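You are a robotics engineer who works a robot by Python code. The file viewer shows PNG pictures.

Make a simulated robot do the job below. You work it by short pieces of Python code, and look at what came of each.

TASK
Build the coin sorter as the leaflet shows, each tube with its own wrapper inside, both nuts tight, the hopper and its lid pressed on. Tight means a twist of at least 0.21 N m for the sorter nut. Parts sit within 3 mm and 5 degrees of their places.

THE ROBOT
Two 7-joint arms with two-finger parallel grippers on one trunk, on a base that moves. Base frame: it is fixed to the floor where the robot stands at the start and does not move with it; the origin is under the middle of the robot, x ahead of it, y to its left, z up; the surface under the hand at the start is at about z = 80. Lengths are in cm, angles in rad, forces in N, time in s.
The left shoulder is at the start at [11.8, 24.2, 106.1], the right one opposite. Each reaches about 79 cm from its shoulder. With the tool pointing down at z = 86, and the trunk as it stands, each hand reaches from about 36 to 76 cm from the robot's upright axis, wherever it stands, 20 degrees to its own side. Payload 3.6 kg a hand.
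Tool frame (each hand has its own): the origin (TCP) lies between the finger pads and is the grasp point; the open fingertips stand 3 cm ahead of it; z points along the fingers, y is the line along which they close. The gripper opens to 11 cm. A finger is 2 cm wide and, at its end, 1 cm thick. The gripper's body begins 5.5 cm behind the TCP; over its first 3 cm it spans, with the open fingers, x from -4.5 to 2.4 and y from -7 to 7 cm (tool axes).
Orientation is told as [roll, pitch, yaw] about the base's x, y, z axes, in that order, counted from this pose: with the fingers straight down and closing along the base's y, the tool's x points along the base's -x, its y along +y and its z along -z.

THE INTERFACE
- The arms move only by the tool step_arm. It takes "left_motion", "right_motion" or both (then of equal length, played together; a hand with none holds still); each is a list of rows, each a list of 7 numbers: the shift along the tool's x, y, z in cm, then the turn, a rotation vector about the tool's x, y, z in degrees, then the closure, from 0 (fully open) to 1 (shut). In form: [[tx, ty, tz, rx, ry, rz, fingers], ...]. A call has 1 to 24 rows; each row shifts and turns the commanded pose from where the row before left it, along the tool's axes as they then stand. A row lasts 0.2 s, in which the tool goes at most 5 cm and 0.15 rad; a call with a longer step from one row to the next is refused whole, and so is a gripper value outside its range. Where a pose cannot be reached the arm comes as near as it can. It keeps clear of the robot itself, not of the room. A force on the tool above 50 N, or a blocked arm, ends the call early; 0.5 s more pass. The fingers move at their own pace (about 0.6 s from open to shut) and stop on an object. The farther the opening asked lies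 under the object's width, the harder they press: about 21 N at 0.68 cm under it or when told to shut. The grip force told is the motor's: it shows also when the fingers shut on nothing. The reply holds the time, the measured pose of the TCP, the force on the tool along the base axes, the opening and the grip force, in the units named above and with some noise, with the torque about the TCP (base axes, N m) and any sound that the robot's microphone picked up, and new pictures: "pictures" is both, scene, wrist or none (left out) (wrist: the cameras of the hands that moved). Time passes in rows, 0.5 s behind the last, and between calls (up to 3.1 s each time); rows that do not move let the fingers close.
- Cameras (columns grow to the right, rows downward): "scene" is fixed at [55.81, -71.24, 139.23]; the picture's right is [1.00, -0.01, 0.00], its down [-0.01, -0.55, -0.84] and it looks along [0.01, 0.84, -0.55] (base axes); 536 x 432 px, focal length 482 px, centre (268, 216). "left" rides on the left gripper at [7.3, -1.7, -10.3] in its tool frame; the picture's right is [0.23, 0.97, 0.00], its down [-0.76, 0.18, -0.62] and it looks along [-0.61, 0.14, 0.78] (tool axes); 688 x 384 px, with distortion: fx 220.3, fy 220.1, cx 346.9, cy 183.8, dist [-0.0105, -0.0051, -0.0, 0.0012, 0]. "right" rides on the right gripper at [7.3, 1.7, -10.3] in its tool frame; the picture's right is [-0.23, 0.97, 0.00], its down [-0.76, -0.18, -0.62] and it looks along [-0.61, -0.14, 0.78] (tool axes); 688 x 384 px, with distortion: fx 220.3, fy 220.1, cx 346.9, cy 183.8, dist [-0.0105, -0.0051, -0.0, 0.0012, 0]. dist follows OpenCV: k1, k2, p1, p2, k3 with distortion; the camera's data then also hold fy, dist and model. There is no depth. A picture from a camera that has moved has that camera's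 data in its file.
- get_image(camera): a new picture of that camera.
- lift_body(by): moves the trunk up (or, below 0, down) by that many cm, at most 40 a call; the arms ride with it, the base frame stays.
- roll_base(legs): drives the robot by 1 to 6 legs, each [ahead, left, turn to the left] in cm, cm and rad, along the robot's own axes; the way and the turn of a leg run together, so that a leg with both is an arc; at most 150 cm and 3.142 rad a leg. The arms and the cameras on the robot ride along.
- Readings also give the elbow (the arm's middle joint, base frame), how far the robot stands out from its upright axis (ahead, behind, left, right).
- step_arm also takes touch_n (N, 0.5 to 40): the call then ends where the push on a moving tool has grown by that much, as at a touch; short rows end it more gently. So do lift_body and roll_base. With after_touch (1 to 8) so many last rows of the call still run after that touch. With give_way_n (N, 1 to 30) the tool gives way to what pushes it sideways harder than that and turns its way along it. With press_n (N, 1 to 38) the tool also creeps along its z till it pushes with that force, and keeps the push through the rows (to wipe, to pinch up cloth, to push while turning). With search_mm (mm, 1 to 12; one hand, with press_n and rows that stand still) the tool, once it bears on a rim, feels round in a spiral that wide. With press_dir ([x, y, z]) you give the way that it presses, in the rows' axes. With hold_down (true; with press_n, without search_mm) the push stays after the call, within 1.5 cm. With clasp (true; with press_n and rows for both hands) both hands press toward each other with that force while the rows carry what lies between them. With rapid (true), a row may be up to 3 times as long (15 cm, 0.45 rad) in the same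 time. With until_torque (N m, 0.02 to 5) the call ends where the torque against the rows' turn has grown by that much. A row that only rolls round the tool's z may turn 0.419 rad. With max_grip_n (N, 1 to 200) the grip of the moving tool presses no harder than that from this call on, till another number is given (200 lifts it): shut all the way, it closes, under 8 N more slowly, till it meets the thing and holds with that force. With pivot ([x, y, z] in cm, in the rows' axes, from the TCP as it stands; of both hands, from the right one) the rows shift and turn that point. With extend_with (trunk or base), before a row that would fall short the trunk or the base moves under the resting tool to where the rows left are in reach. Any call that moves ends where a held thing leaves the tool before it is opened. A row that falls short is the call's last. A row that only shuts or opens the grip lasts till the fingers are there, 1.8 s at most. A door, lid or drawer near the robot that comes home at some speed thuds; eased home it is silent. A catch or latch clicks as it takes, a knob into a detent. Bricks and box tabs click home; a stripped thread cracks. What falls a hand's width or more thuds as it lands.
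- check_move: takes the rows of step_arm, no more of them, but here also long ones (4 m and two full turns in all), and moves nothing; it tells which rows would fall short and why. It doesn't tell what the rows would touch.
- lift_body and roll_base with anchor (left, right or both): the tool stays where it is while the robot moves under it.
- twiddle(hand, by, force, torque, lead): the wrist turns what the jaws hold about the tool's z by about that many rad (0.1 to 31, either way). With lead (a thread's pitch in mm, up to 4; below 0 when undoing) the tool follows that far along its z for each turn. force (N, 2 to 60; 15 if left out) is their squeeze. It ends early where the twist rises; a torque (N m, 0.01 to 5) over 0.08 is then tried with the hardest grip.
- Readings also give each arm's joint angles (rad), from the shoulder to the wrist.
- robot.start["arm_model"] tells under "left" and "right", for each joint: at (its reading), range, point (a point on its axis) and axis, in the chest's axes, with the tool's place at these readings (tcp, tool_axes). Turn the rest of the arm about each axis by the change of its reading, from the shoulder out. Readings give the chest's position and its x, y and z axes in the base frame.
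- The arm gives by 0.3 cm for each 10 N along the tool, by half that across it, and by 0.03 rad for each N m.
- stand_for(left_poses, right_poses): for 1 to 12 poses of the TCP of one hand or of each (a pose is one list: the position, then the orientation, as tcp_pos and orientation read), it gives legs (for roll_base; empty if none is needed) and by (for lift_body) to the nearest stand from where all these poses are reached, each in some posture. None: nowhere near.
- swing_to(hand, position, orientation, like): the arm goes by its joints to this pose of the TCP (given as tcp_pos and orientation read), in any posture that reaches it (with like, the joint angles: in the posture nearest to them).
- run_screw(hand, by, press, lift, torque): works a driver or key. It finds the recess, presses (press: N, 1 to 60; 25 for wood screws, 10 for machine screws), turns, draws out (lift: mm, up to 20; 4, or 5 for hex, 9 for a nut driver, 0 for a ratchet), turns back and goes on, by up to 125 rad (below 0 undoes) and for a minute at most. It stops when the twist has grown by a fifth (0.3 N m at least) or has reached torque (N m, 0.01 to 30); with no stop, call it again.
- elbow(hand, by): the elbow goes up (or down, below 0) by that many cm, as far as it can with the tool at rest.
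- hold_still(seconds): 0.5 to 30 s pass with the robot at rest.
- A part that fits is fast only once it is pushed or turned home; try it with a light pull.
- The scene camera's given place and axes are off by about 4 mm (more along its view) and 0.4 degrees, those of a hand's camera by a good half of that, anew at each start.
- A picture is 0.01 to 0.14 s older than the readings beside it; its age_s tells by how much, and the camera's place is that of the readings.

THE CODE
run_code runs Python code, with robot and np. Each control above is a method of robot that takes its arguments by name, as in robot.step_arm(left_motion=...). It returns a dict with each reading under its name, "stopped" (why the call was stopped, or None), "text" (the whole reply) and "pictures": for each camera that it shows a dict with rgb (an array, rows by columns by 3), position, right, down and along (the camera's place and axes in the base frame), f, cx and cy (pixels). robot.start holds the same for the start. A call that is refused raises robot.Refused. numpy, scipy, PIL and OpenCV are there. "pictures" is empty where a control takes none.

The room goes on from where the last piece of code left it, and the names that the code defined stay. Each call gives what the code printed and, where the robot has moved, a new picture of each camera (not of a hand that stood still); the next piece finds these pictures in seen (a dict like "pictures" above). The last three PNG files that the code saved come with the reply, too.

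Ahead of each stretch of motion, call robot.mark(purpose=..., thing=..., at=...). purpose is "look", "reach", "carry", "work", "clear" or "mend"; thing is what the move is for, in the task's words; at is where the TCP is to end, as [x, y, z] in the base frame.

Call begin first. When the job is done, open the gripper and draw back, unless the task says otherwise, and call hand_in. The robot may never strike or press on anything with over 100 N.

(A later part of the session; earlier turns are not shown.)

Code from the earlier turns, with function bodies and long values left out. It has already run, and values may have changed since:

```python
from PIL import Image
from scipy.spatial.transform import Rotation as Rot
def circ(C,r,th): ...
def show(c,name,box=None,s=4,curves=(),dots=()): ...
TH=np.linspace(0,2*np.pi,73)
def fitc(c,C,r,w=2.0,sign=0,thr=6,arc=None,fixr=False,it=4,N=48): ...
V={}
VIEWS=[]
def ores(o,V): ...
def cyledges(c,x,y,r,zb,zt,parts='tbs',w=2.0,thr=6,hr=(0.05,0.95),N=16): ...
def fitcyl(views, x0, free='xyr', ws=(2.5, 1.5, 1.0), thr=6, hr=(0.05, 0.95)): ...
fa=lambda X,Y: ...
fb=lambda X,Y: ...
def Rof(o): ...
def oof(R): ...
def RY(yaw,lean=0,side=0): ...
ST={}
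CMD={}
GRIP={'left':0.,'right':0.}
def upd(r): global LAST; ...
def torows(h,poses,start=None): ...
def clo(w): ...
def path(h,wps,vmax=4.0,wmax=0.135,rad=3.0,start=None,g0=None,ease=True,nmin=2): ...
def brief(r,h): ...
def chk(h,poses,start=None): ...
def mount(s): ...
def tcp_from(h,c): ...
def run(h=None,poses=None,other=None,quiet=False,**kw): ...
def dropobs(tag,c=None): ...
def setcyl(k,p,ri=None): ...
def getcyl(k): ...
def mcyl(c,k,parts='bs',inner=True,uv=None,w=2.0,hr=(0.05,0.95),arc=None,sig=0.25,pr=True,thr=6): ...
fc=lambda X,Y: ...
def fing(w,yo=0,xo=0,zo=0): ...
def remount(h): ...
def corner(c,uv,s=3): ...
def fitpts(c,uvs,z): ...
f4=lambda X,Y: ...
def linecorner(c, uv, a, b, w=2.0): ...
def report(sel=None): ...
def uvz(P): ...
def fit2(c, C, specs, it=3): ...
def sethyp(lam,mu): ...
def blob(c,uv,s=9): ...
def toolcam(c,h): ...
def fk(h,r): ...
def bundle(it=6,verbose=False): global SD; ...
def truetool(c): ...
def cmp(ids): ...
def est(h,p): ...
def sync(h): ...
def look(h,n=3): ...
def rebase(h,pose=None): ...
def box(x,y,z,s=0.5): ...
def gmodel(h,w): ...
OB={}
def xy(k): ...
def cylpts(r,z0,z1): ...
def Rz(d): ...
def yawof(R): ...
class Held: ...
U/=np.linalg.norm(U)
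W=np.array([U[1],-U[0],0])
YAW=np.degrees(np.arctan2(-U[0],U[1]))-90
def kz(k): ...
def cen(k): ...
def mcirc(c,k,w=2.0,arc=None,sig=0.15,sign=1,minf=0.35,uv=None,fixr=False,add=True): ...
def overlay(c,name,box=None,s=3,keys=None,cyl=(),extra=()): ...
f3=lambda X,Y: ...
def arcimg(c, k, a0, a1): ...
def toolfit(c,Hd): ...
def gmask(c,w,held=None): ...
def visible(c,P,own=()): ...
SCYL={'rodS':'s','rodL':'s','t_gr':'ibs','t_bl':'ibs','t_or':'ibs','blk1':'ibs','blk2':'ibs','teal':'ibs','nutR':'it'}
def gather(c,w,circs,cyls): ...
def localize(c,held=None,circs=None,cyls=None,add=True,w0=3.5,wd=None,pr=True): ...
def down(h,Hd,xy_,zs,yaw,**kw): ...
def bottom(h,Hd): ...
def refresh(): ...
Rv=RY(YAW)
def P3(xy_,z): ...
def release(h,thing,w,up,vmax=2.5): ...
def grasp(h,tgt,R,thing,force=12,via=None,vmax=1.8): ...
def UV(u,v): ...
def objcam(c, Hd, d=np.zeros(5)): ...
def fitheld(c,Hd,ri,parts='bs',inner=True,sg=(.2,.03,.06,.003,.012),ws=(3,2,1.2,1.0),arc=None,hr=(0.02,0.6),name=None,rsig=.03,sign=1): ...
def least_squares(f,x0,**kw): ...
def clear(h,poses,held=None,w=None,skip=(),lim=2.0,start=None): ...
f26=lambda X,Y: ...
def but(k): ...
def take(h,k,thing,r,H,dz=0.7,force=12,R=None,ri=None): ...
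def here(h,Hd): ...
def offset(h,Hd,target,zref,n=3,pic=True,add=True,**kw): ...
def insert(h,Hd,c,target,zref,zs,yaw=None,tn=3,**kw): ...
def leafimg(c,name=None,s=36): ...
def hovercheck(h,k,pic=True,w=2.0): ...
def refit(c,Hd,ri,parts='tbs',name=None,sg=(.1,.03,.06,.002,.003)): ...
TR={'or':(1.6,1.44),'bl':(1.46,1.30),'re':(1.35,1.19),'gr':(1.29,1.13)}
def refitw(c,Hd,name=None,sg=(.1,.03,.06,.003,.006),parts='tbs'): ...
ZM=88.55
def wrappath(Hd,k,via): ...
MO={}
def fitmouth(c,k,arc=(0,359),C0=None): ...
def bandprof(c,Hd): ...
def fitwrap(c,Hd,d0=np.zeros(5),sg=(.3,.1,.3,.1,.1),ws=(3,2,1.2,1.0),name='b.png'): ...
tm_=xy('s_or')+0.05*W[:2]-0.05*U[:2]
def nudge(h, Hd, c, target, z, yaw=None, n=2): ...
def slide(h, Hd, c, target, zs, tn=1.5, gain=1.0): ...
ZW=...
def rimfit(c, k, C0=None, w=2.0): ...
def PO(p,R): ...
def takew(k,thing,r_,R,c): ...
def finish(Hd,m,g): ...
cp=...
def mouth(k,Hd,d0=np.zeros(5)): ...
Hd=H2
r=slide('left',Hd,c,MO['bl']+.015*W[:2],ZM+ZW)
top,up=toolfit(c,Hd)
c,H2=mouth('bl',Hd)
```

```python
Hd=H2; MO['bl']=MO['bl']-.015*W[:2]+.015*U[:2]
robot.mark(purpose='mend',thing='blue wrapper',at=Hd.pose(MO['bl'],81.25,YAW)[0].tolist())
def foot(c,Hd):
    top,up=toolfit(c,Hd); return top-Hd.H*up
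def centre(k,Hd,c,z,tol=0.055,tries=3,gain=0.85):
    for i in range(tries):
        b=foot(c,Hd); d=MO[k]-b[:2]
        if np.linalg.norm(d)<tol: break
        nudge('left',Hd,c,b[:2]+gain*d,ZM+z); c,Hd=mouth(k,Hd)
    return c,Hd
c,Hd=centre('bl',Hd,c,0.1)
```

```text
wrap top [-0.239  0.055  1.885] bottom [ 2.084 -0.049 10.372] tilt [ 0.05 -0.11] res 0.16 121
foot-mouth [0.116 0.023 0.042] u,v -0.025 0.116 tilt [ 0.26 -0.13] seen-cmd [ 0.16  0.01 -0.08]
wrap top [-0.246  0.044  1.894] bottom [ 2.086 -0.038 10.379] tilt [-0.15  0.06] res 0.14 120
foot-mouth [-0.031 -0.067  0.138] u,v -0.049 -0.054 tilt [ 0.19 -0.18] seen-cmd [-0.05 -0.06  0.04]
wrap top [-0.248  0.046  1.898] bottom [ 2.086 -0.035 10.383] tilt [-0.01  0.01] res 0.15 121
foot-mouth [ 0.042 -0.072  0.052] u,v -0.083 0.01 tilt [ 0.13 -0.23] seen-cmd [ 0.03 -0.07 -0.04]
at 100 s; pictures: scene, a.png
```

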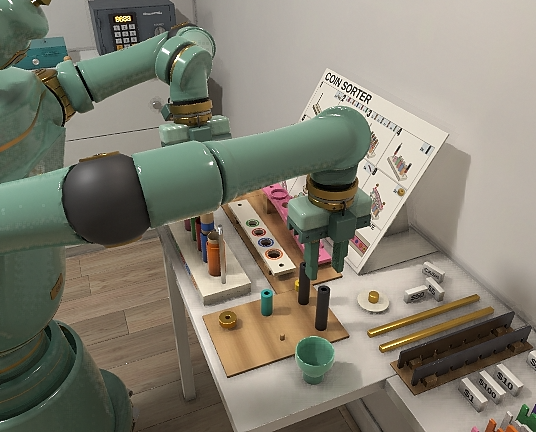

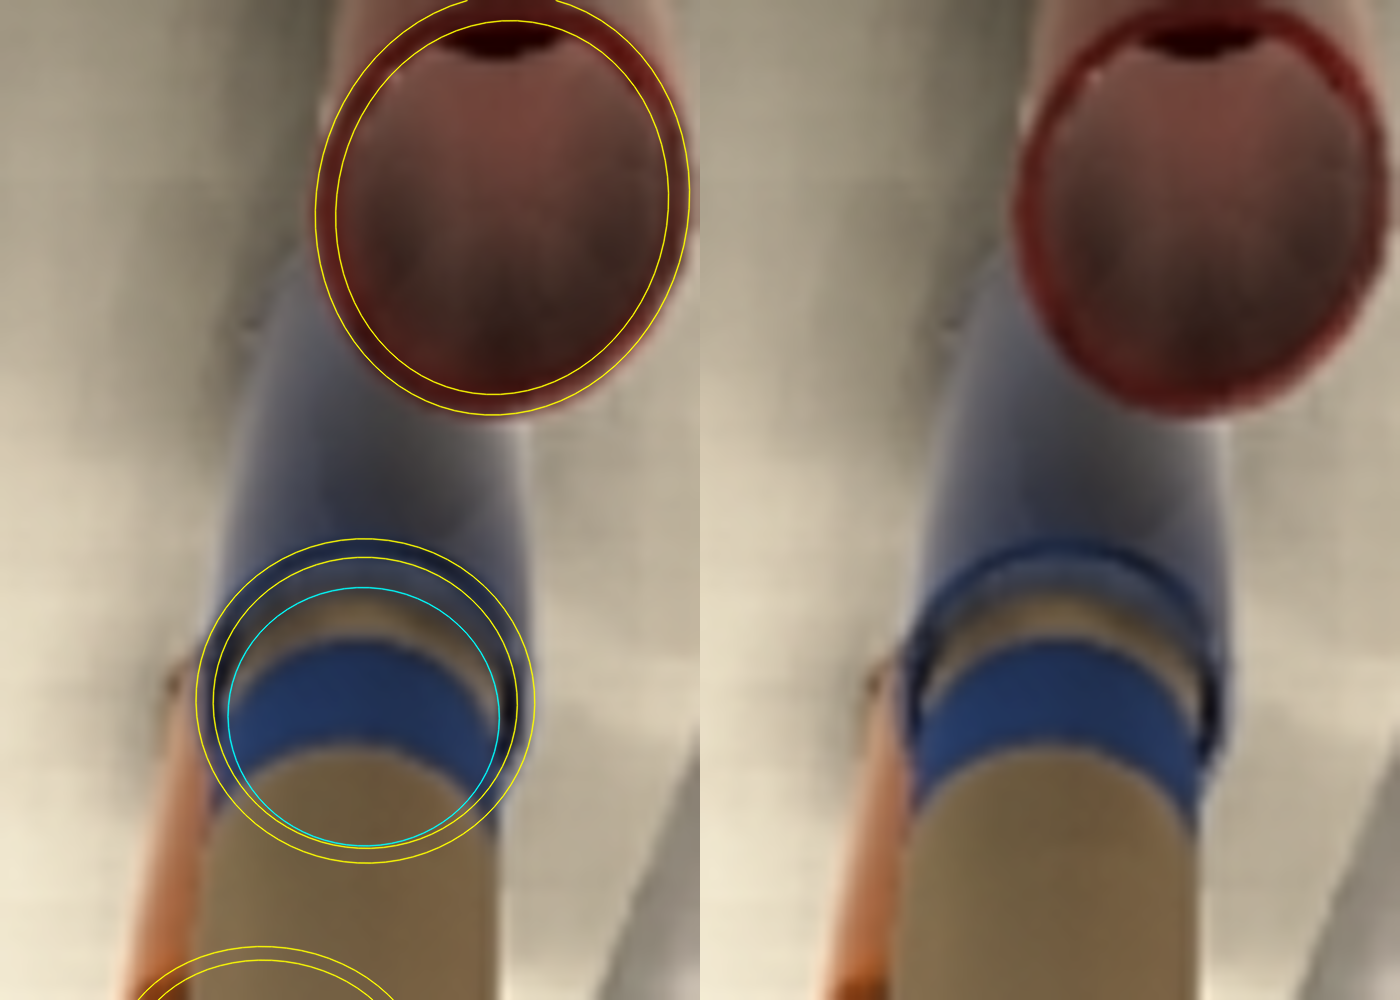

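```python
ZW2=np.array([.03,-.03,-.1,-.2,-.35,-.6,-1.0,-1.5,-2.0,-2.5,-3.0,-3.5,-4.0,-4.5,-5.0,-5.5,-6.0,-6.45,-6.8,-7.0,-7.15,-7.28,-7.4,-7.52])
r=slide('left',Hd,c,MO['bl'],ZM+ZW2,gain=0.5)
c=look('left',4); tt=localize(c,Hd.pts,pr=False); print('foot',foot(c,Hd)-[*MO['bl'],ZM])
show(c,'a.png',(290,0,410,200),5);
```

```text
left t 105.8 pos [46.07  1.72 91.89] err [0. 0. 0.] rot err [0. 0. 0.] F [-0.7, 0.0, 0.1] M [0.01, 0.04, 0.0] w 2.33 g 5.9 STOP stopped in row 24 (left hand): the force on the tool changed by as much as was asked; the commanded pose now lies on the row's line, as far along as the tool got
foot [ 0.016 -0.019 -7.241]
at 106 s; pictures: scene, left, a.png
```

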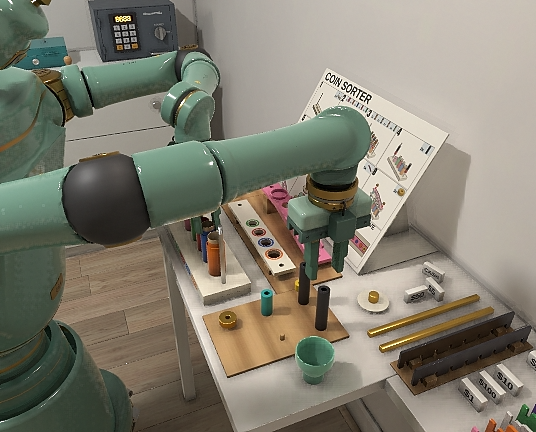

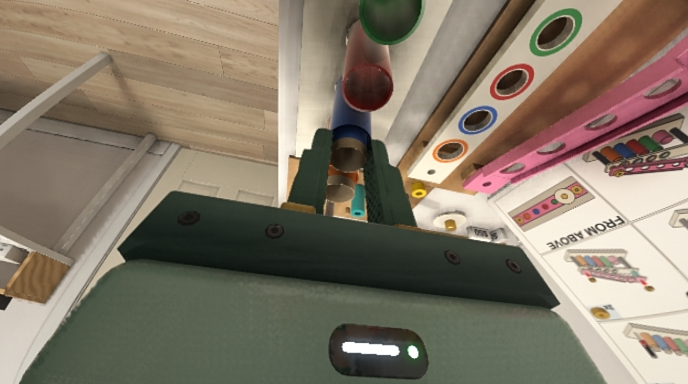

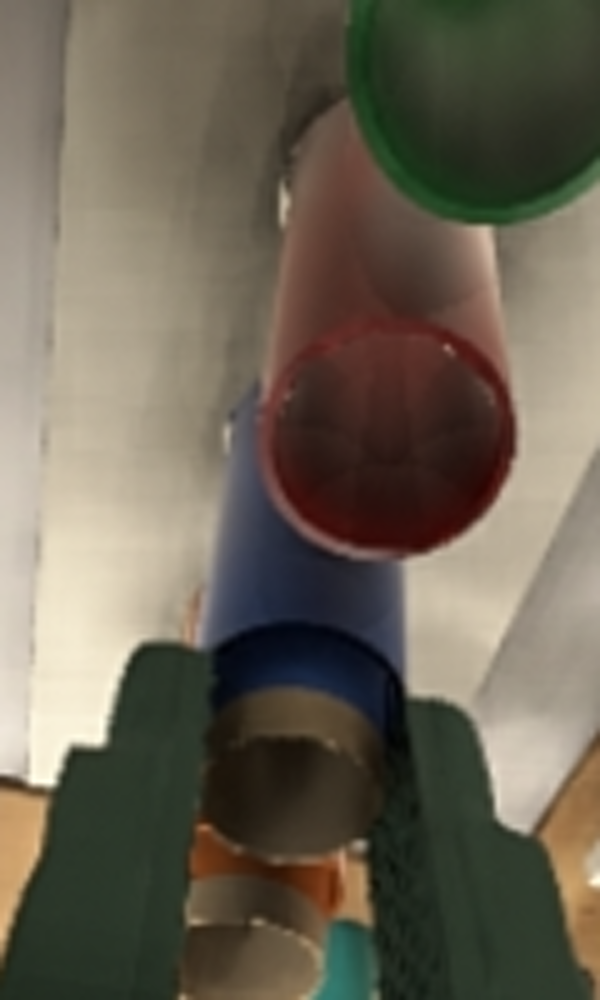

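```python
def outer(c,k,arc=(0,359)):
    C=P3(MO[k],ZM); f=fitc(c,C,TR[k][0]+.01,w=1.2,arc=arcimg(c,C,*arc),fixr=True); d=f['C'][:2]-xy('s_'+k); print(k,c.id,'u,v',round(d@U[:2],3),round(d@W[:2],3),round(f['frac'],2),round(f['rms'],2)); return f['C'][:2]
a=[outer(v,'re') for v in (c,VIEWS[39],VIEWS[41])]; MO['re']=np.mean(a,0)
MO['gr']=outer(c,'gr',(-10,190))
def rebase(h,pose=None,gp=0.7,gr=0.3):
    p,R=pose or ST[h]; q,Q=CMD[h]
    CMD[h]=(q+gp*(p-q),Q@Rot.from_rotvec(gr*Rot.from_matrix(Q.T@R).as_rotvec()).as_matrix())
def run(h=None,poses=None,other=None,quiet=False,**kw):
    plan={h:list(poses)}
    if other: plan[other[0]]=list(other[1])
    n=max(len(v) for v in plan.values())
    for k in plan: plan[k]+= [plan[k][-1]]*(n-len(plan[k]))
    for i in range(0,n,24):
        r=robot.step_arm(**{k+'_motion':torows(k,v[i:i+24]) for k,v in plan.items()},**kw); upd(r)
        for k in ('left','right'): sync(k)
        for k,v in plan.items():
            seg=[CMD[k]]+[a[:2] for a in v[i:i+24]]; e=v[i:i+24][-1]; GRIP[k]=e[2]; m,M=ST[k]
            if 'press_n' in kw or 'give_way_n' in kw: CMD[k]=(m.copy(),M.copy())
            elif r['stopped']:
                best=None
                for (a,A),(b,B) in zip(seg[:-1],seg[1:]):
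                    for f in np.linspace(0,1,21):
                        q=a+f*(b-a); Q=A@Rot.from_rotvec(f*Rot.from_matrix(A.T@B).as_rotvec()).as_matrix(); d=np.linalg.norm(q-m)+3*Rot.from_matrix(Q.T@M).magnitude()
                        if best is None or d<best[0]: best=(d,q,Q)
                CMD[k]=best[1:] if best[0]<.5 else (m.copy(),M.copy())
            else: CMD[k]=(e[0].copy(),e[1].copy())
            if not quiet: brief(r,k)
        if r['stopped']: break
    return r
def slide(h,Hd,c,target,zs,tn=1.5,gain=.7,**kw):
    p,R=CMD[h]; b=foot(c,Hd); d=(np.array(target)-b[:2])*gain; s=truetool(c)[0]-p; p=p+s*[gain,gain,1]; CMD[h]=(p,R)
    return run(h,[(p+[*(d*min(1,(i+1)/2)),z-b[2]],R,GRIP[h]) for i,z in enumerate(zs)],touch_n=tn,**kw)
def nudge(h,Hd,c,target,z,n=2):
    p,R=CMD[h]; rebase(h,truetool(c),.7,0); p,R=CMD[h]; d=np.array([*target,z])-foot(c,Hd)
    return run(h,[(p+d*(i+1)/n,R,GRIP[h]) for i in range(n)],quiet=True)
OB['w_bl']=(*xy('s_bl'),1.18,90.1); rebase('left',truetool(c),1,1)
release('left','blue wrapper',3.5,2.8)
tgt=P3(xy('p_re'),V['p_re.z']+1.85); g=clo(3.5)
ps=path('left',[(P3(UV(16,6.3),95.6),RY(YAW,-7),g),(tgt+[0,0,4.4],Rv,g),(tgt+[0,0,2.4],Rv,g)],rad=4); clear('left',ps+[(tgt,Rv,g)]); print(len(ps)); chk('left',ps+[(tgt,Rv,g)])
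```

```text
re 45 u,v 0.04 0.084 0.81 0.23
re 39 u,v 0.047 0.08 1.0 0.16
re 41 u,v 0.049 0.057 1.0 0.22
gr 45 u,v 0.023 0.037 0.94 0.26
clearance {'w_bl/fing': 1.6, 'zmin/fing': 88.11, 'p_re/fing': 0.65}
12
every row is in reach
at 107 s; pictures: scene, left
```

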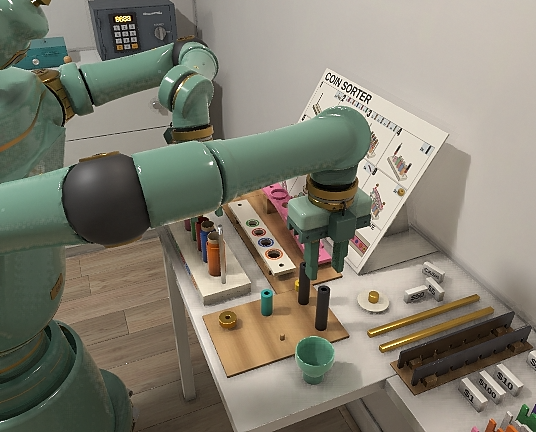

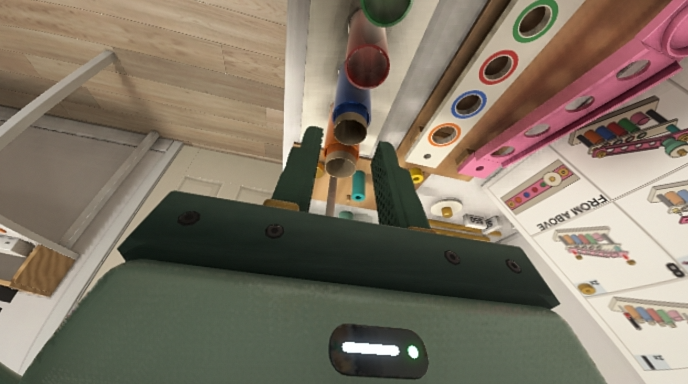

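```python
robot.mark(purpose='reach',thing='red wrapper',at=tgt.tolist())
r=run('left',ps); c=hovercheck('left','p_re'); print('seen-cmd',truetool(c)[0]-CMD['left'][0])
```

```text
left t 109.9 pos [51.14 38.   93.44] err [ 0.12  0.2  -0.07] rot err [-0.23  0.02 -0.12] F [0.3, 0.1, -0.1] M [0.0, 0.04, 0.02] w 3.53 g 0.1  
loc L 46 d [ 0.05  0.01 -0.09] sd [0.036 0.023 0.033] {'p_gr': (80, 0.15), 'nutL': (47, 0.15)}
p_re seen-model (array([0.04, 0.01]), np.float64(1.06), np.float64(0.92))
seen-cmd [0.132 0.276 0.002]
at 110 s; pictures: scene, left, a.png
```

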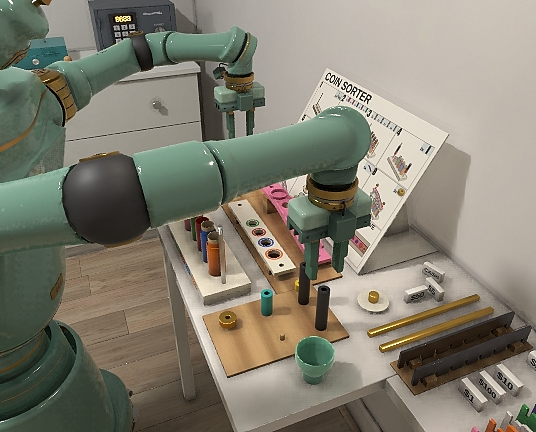

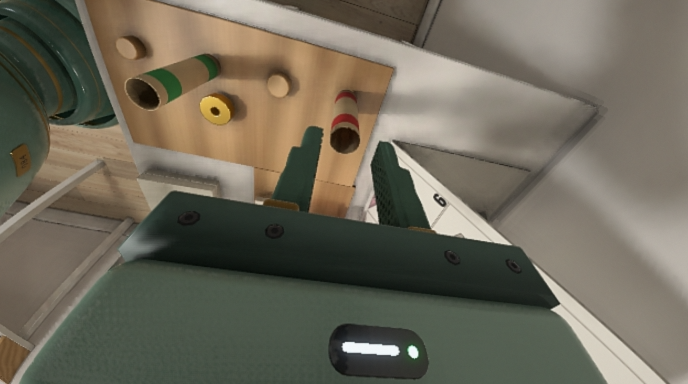

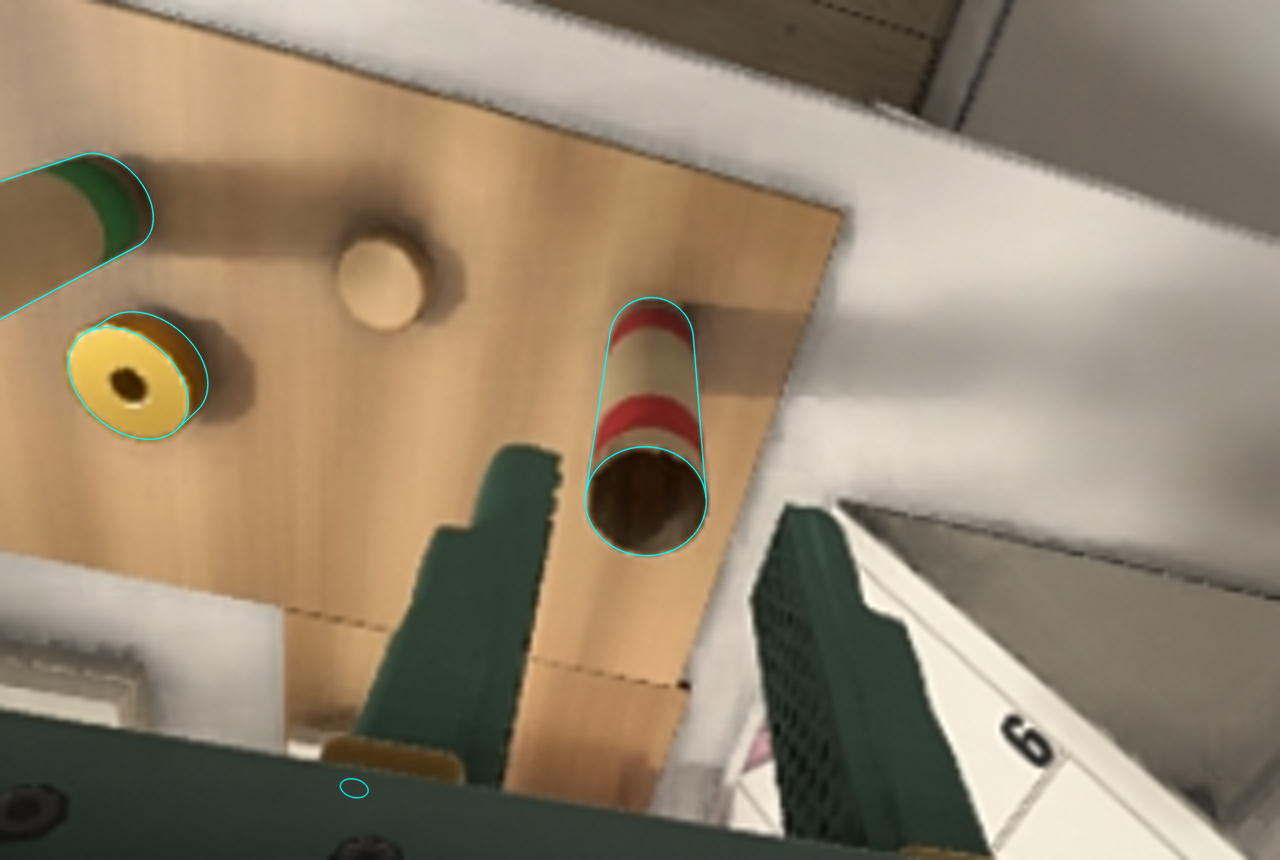

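```python
def takew(k,thing,r_,R,c):
    rebase('left',truetool(c),.8,.4); Gp=P3(xy(k),V[k+'.z']-.58); tgt=Gp-2.42*R[:,2]
    grasp('left',tgt,R,thing,6)
    c=look('left'); Hd=Held(CMD['left'],[*xy(k),V[k+'.z']],r_,8.8); tt=localize(c,held=Hd.pts,cyls=but(k),pr=False); print('seen-cmd',(tt[0]-CMD['left'][0]).round(2),np.degrees(Rot.from_matrix(tt[1]@CMD['left'][1].T).as_rotvec()))
    Hd=Held(tt,[*xy(k),V[k+'.z']],r_,8.8); print('before',Hd.top.round(3)); Hd.top[1]=0.03
    Hd=fitwrap(c,Hd,sg=(.15,.04,.04,.01,.01),name=None); SCYL.pop(k,None); OB.pop(k,None); rebase('left',tt,.5,.3); return Hd,c
Hd,c=takew('p_re','red wrapper',1.07,Rv,c)
def finish(Hd,m,g): return [(*Hd.pose(m,ZM+z,YAW),g) for z in (1.1,.8,.55,.4)]
cp=path('left',[Hd.pose(here('left',Hd),88,YAW),Hd.pose(UV(24,8.5),91.3,YAW),Hd.pose(MO['re'],ZM+3,YAW),Hd.pose(MO['re'],ZM+1.5,YAW)],rad=3.5)+finish(Hd,MO['re'],1.0)
clear('left',cp,Hd.pts,2.2); chk('left',cp); print(len(cp))
```

```text
left t 112.3 pos [51.11 37.58 91.04] err [ 0.08 -0.22 -0.06] rot err [-0.22  0.26 -0.02] F [-1.3, 0.0, 0.7] M [-0.01, 0.05, 0.02] w 2.12 g 5.6  
seen-cmd [ 0.04 -0.19 -0.04] [-0.23   0.256 -0.026]
before [0.193 0.046 1.794]
wrap top [0.281 0.03  1.75 ] bottom [ 0.296  0.042 10.55 ] tilt [ 0.25 -0.02] res 0.12 121
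clearance {'zmin/fing': 88.45, 'w_bl/held': 1.6, 't_re/held': 0.35, 't_bl/held': 1.38, 't_gr/held': 1.23}
every row is in reach
17
at 112 s; pictures: scene, left
```

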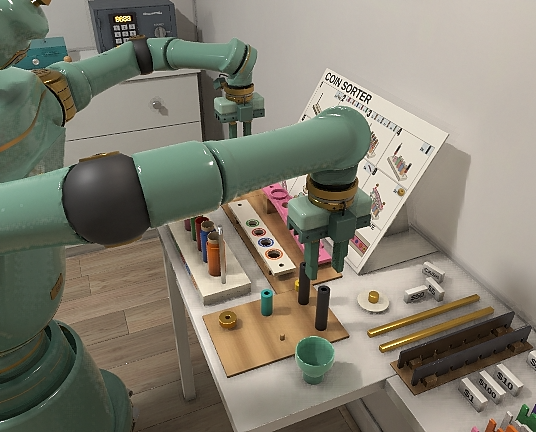

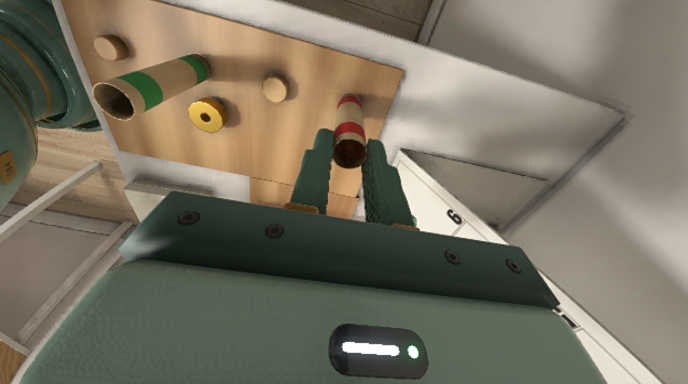

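```python
robot.mark(purpose='carry',thing='red wrapper',at=Hd.pose(MO['re'],81.25,YAW)[0].tolist())
r=run('left',cp); c,Hd=mouth('re',Hd)
```

```text
left t 116.0 pos [45.1   4.5  99.28] err [ 0.15 -0.02 -0.22] rot err [-0.11  0.19 -0.1 ] F [-0.2, -0.7, -0.2] M [-0.03, 0.01, -0.02] w 2.12 g 5.7  
wrap top [0.285 0.023 1.734] bottom [ 0.302  0.05  10.534] tilt [-0.11  0.01] res 0.14 123
foot-mouth [ 0.009 -0.052  0.288] u,v -0.051 -0.012 tilt [0.1  0.08] seen-cmd [ 0.04 -0.04 -0.13]
at 116 s; pictures: scene, left, a.png
```

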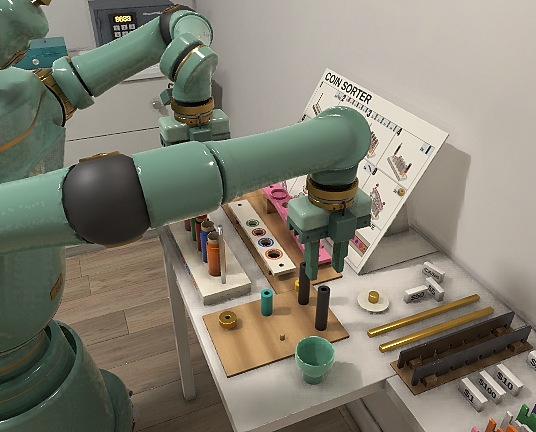

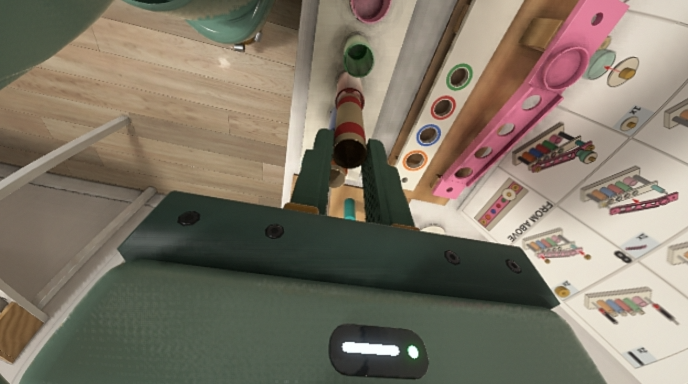

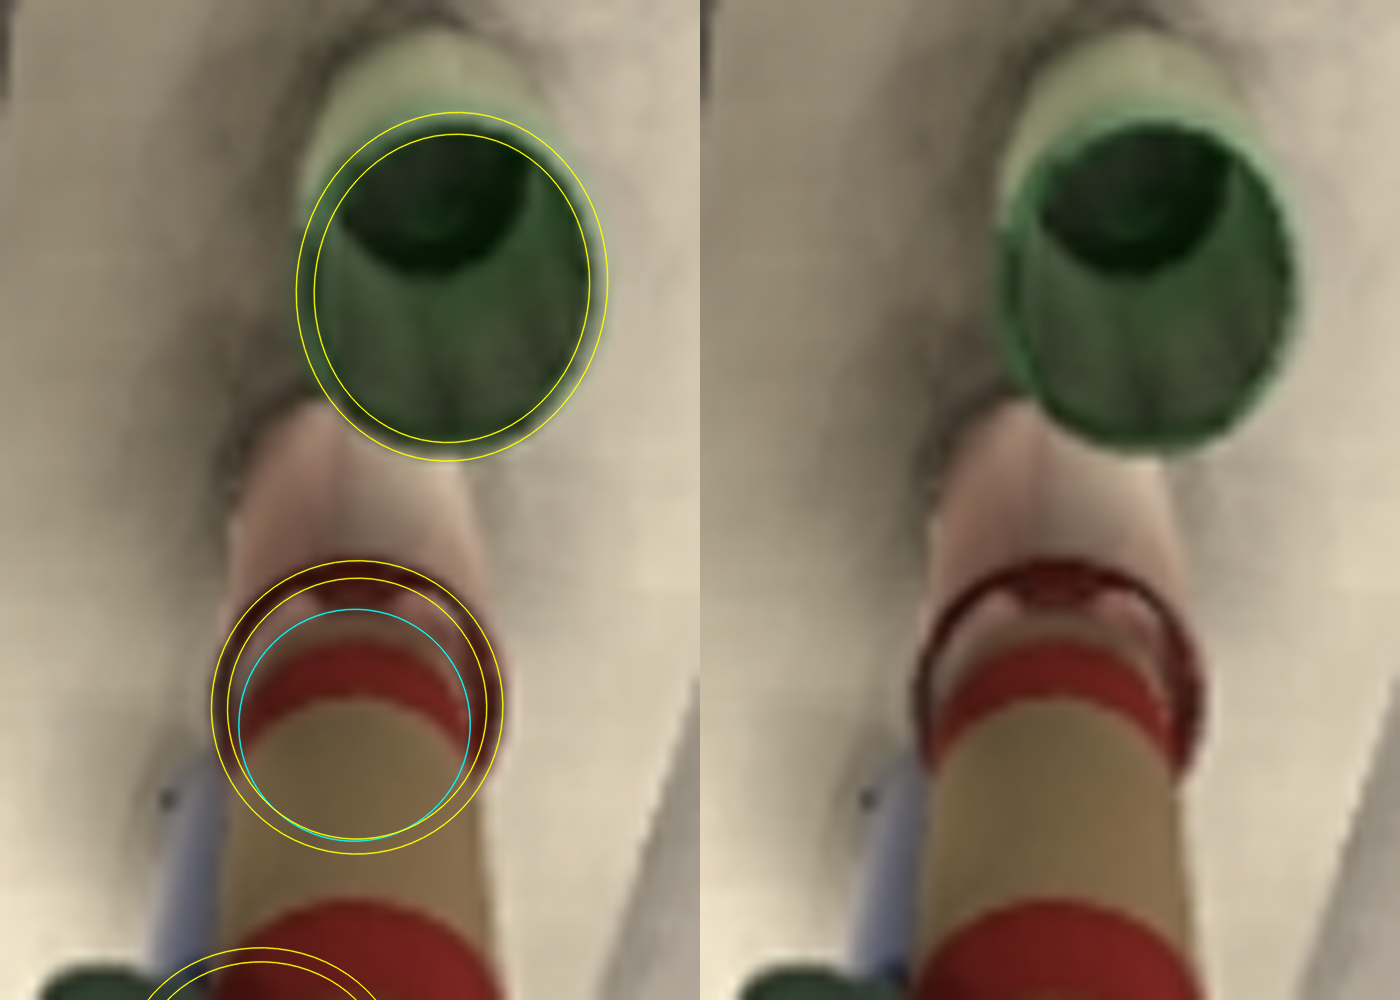

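```python
ZW=np.array([.2,.12,.04,-.04,-.12,-.22,-.4,-.85,-1.35,-1.85,-2.35,-2.85,-3.35,-3.85,-4.35,-4.85,-5.35,-5.85,-6.35,-6.8,-7.05,-7.22,-7.36,-7.5])
r=slide('left',Hd,c,MO['re']+[.07,0],ZM+ZW,gain=0.7)
c=look('left',4); tt=localize(c,Hd.pts,pr=False); print('foot',foot(c,Hd)-[*MO['re'],ZM],'seen-cmd',tt[0]-CMD['left'][0])
show(c,'a.png',(290,0,410,200),5);
```

```text
left t 121.4 pos [44.96  4.59 91.9 ] err [-0.07  0.05  0.  ] rot err [-0.04  0.17 -0.15] F [-0.5, 0.1, 0.6] M [0.05, -0.01, 0.02] w 2.12 g 6.0 STOP stopped in row 24 (left hand): the force on the tool changed by as much as was asked; the commanded pose now lies on the row's line, as far along as the tool got
foot [-0.038  0.003 -7.223] seen-cmd [-0.079 -0.007 -0.038]
at 121 s; pictures: scene, left, a.png
```

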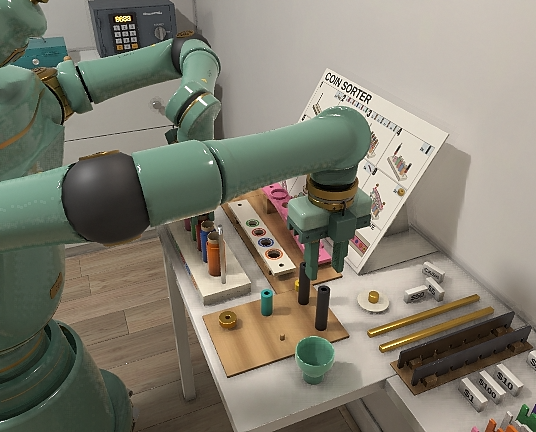

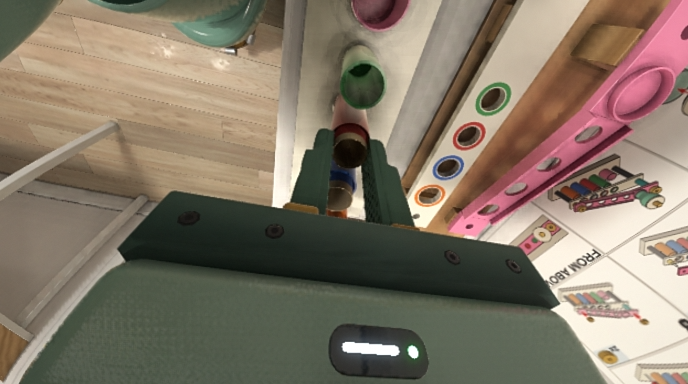

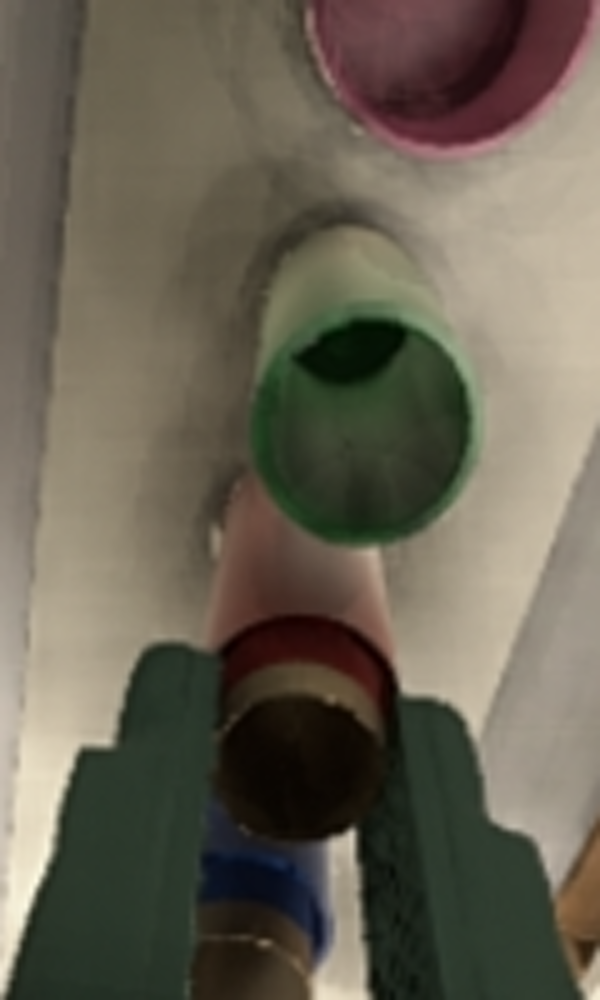

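```python
a=[rimfit(v,'gr',MO['gr'],w=1.2) for v in (c,VIEWS[-2])]; outer(c,'gr',(20,200)); MO['gr']=np.mean(a,0)
OB['w_re']=(*xy('s_re'),1.07,90.1); rebase('left',truetool(c),.3,.3)
release('left','red wrapper',3.4,2.8)
tgt=P3(xy('p_gr'),V['p_gr.z']+1.85); g=clo(3.4)
ps=path('left',[(P3(UV(18,6.0),95.6),Rv,g),(tgt+[0,0,4.4],Rv,g),(tgt+[0,0,2.4],Rv,g)],rad=3.5); clear('left',ps+[(tgt,Rv,g)]); print(len(ps)); chk('left',ps+[(tgt,Rv,g),(tgt+[0,0,5],Rv,g),(P3(UV(24,4.5),101.8),Rv,g),(P3(xy('s_gr'),101.5),Rv,g)])
```

```text
gr mouth u,v 0.081 0.022 [1.32 1.15] 0.2
gr mouth u,v -0.027 0.038 [1.22 1.27] 0.15
gr 49 u,v 0.052 0.012 1.0 0.18
clearance {'w_re/fing': 1.66, 'zmin/fing': 88.12, 'rodL/fing': 1.6, 'p_gr/fing': 0.66}
10
every row is in reach
at 123 s; pictures: scene, left
```

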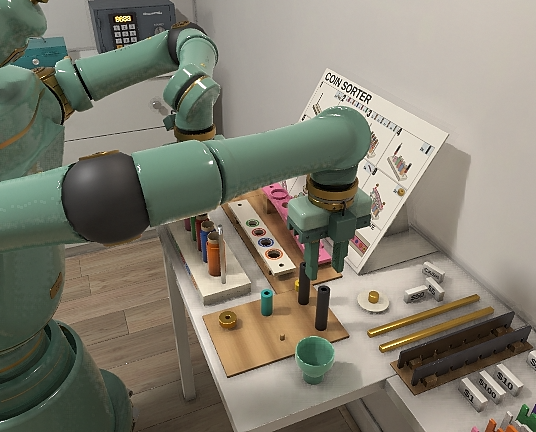

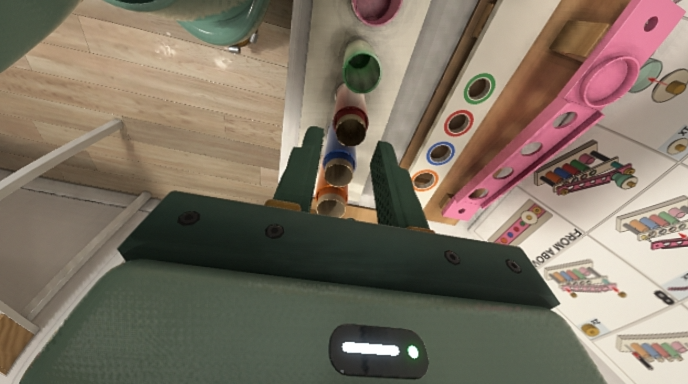

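```python
MO['gr']=xy('s_gr')+.06*U[:2]+.025*W[:2]
robot.mark(purpose='reach',thing='green wrapper',at=tgt.tolist())
r=run('left',ps); c=hovercheck('left','p_gr'); print('seen-cmd',truetool(c)[0]-CMD['left'][0])
```

```text
left t 125.2 pos [38.73 32.82 93.52] err [-0.04 -0.04  0.  ] rot err [ 0.1  -0.22 -0.16] F [-0.9, -0.2, -0.4] M [0.05, 0.01, 0.01] w 3.44 g 0.1  
no features
p_gr seen-model (array([0.02, 0.04]), np.float64(0.99), np.float64(0.98))
seen-cmd [-0.036 -0.039  0.002]
at 125 s; pictures: scene, left, a.png
```

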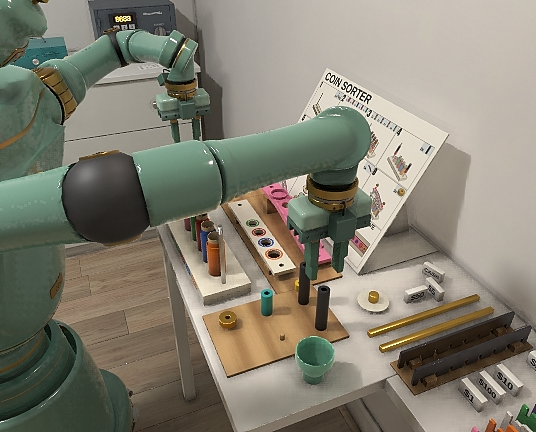

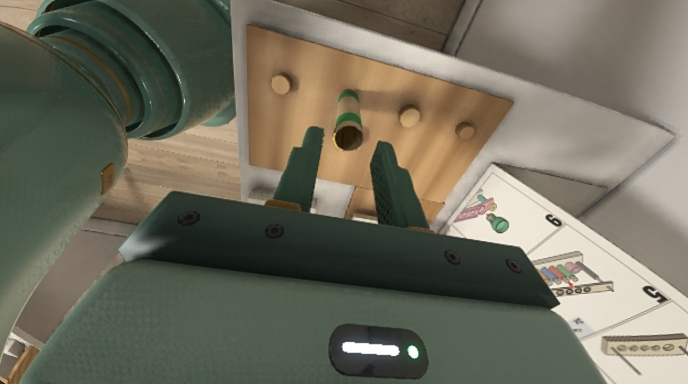

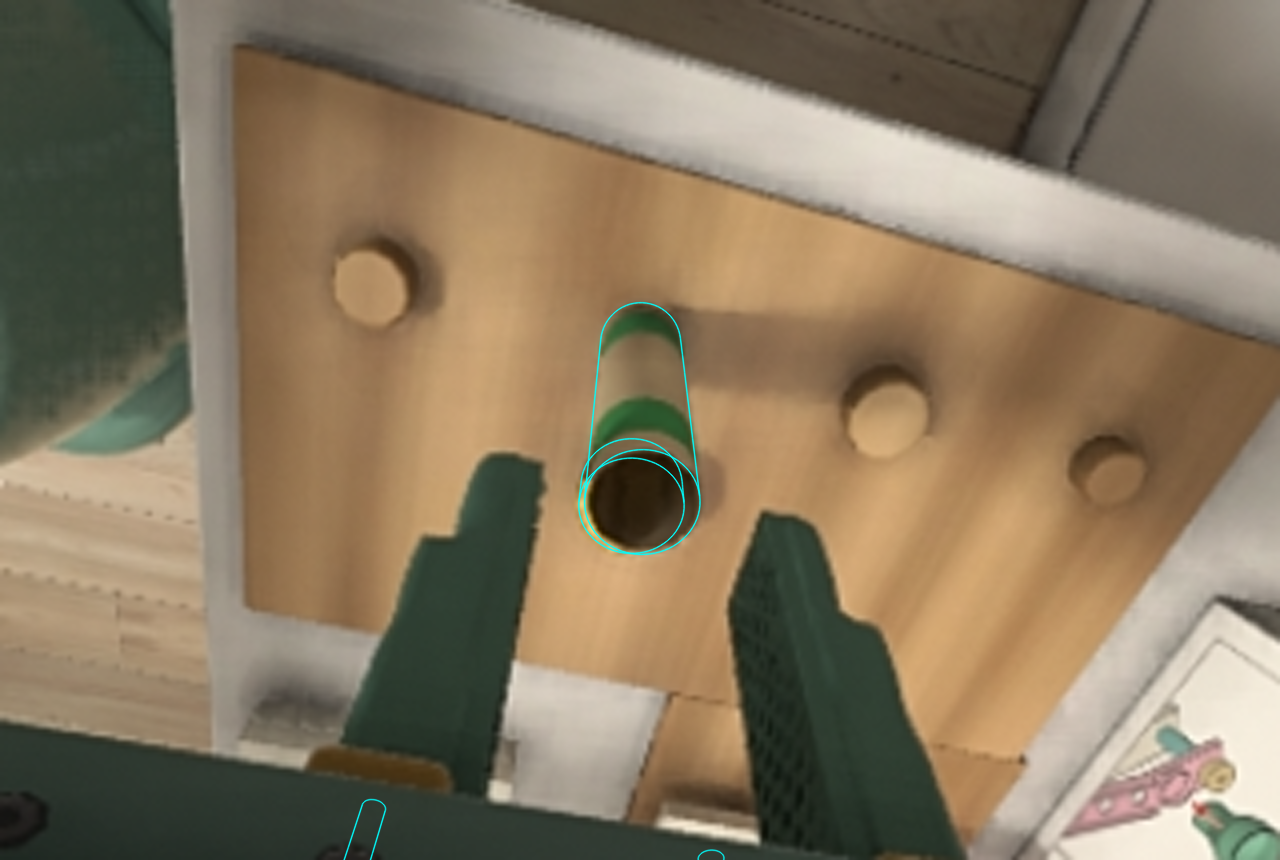

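```python
Hd,c=takew('p_gr','green wrapper',1.01,Rv,c)
cp=path('left',[Hd.pose(here('left',Hd),86,YAW),Hd.pose(UV(27,5),90,YAW),Hd.pose(UV(19.5,4.3),91.3,YAW),Hd.pose(MO['gr'],ZM+2.8,YAW),Hd.pose(MO['gr'],ZM+1.5,YAW)],rad=3)+finish(Hd,MO['gr'],1.0)
clear('left',cp,Hd.pts,2.1); chk('left',cp); print(len(cp))
```

```text
left t 127.5 pos [38.74 32.97 91.  ] err [-0.02  0.1  -0.11] rot err [ 0.15 -0.12 -0.09] F [-1.0, -0.5, 1.9] M [0.04, 0.01, 0.0] w 2.03 g 5.9  
no features
seen-cmd [-0.02  0.1  -0.11] [ 0.15  -0.124 -0.088]
before [-0.108 -0.024  1.731]
wrap top [0.11  0.011 1.755] bottom [ 0.047 -0.018 10.555] tilt [ 0.02 -0.32] res 0.16 116
clearance {'zmin/fing': 88.42, 'nutL/held': 1.57, 'w_re/held': 1.59, 't_gr/held': 0.35, 't_re/held': 1.37}
every row is in reach
15
at 128 s; pictures: scene, left
```

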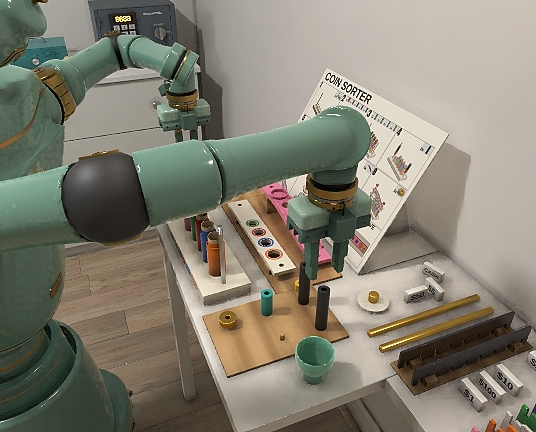

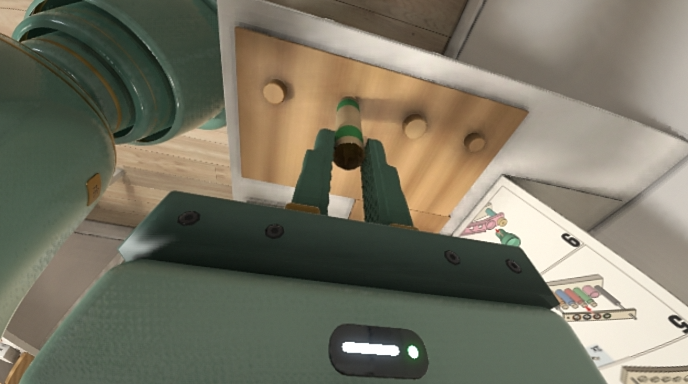

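```python
robot.mark(purpose='carry',thing='green wrapper',at=Hd.pose(MO['gr'],81.25,YAW)[0].tolist())
r=run('left',cp); c,Hd=mouth('gr',Hd)
```

```text
left t 130.8 pos [43.5   8.   99.55] err [0.08 0.04 0.04] rot err [-0.28 -0.05 -0.17] F [0.6, -0.1, -0.3] M [-0.01, 0.02, -0.02] w 2.03 g 6.0  
wrap top [0.087 0.018 1.795] bottom [ 0.026 -0.003 10.595] tilt [-0.05  0.02] res 0.16 122
foot-mouth [ 0.085 -0.043  0.365] u,v -0.073 0.062 tilt [-0.08  0.24] seen-cmd [0.06 0.02 0.01]
at 131 s; pictures: scene, left, a.png
```

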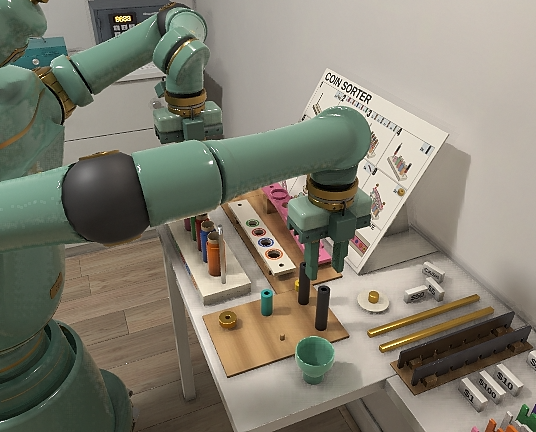

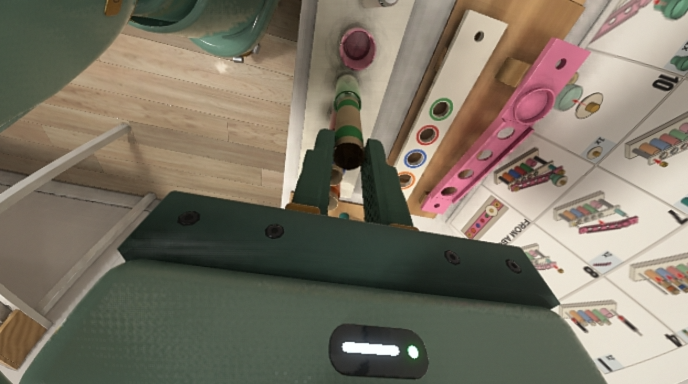

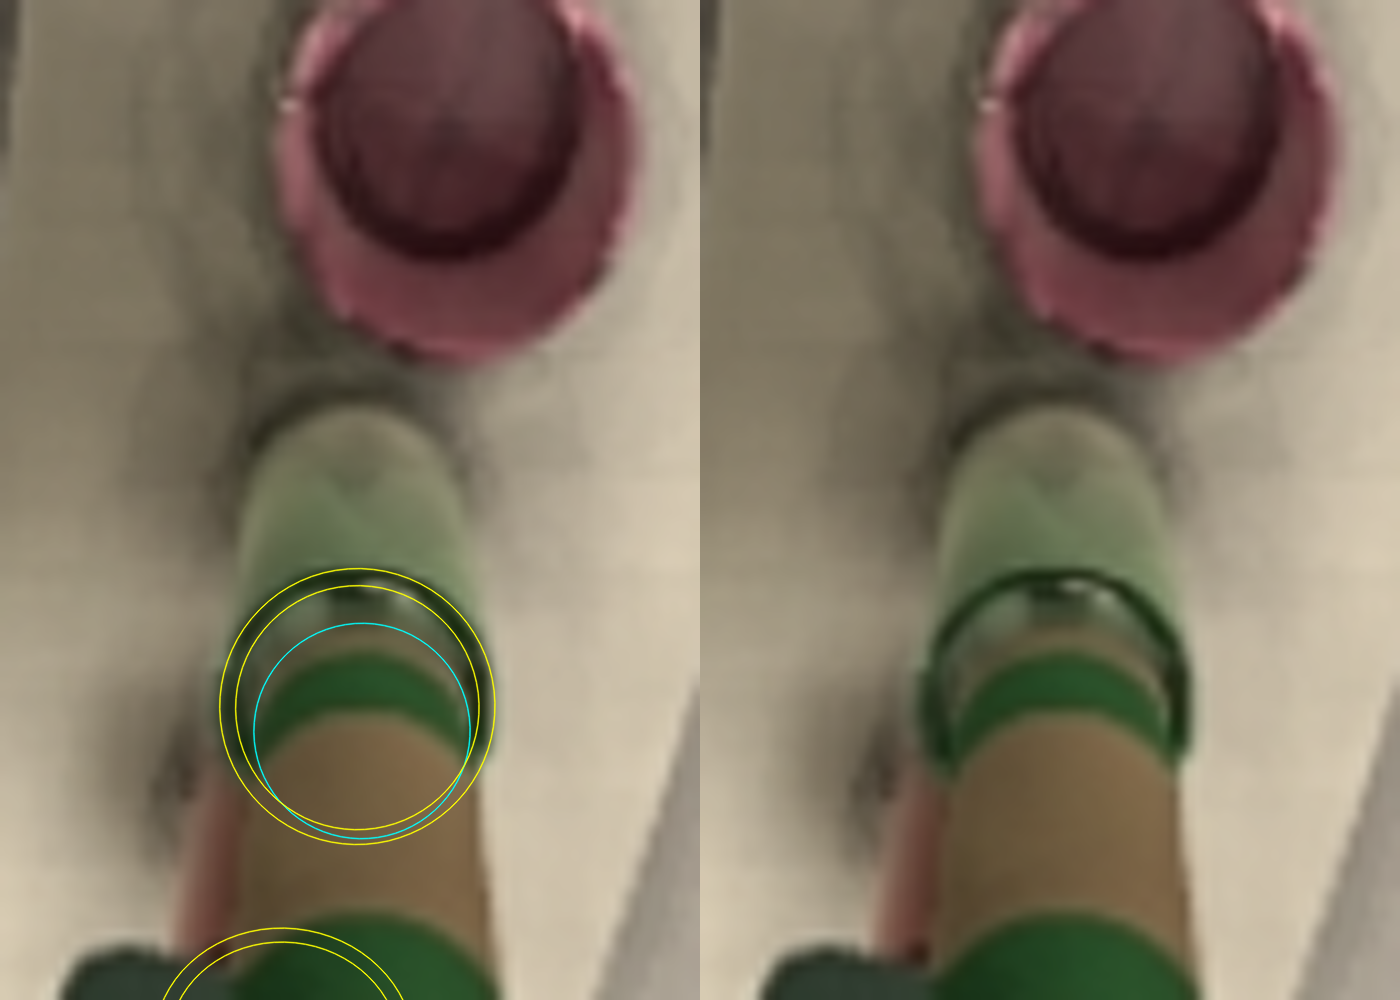

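```python
ZW[0]=.26; ZW[1]=.15
r=slide('left',Hd,c,MO['gr']+[.025,.025],ZM+ZW,gain=0.7)
c=look('left',4); tt=localize(c,Hd.pts,pr=False); print('foot',foot(c,Hd)-[*MO['gr'],ZM],'seen-cmd',tt[0]-CMD['left'][0])
show(c,'a.png',(290,0,410,200),5);
```

```text
left t 136.1 pos [43.49  8.14 92.11] err [ 0.07  0.11 -0.  ] rot err [-0.28 -0.13 -0.13] F [-0.4, -0.3, 0.4] M [-0.01, 0.02, 0.01] w 2.03 g 5.8 STOP stopped in row 24 (left hand): the force on the tool changed by as much as was asked; the commanded pose now lies on the row's line, as far along as the tool got
foot [ 0.046  0.047 -7.156] seen-cmd [ 0.007  0.049 -0.118]
at 136 s; pictures: scene, left, a.png
```

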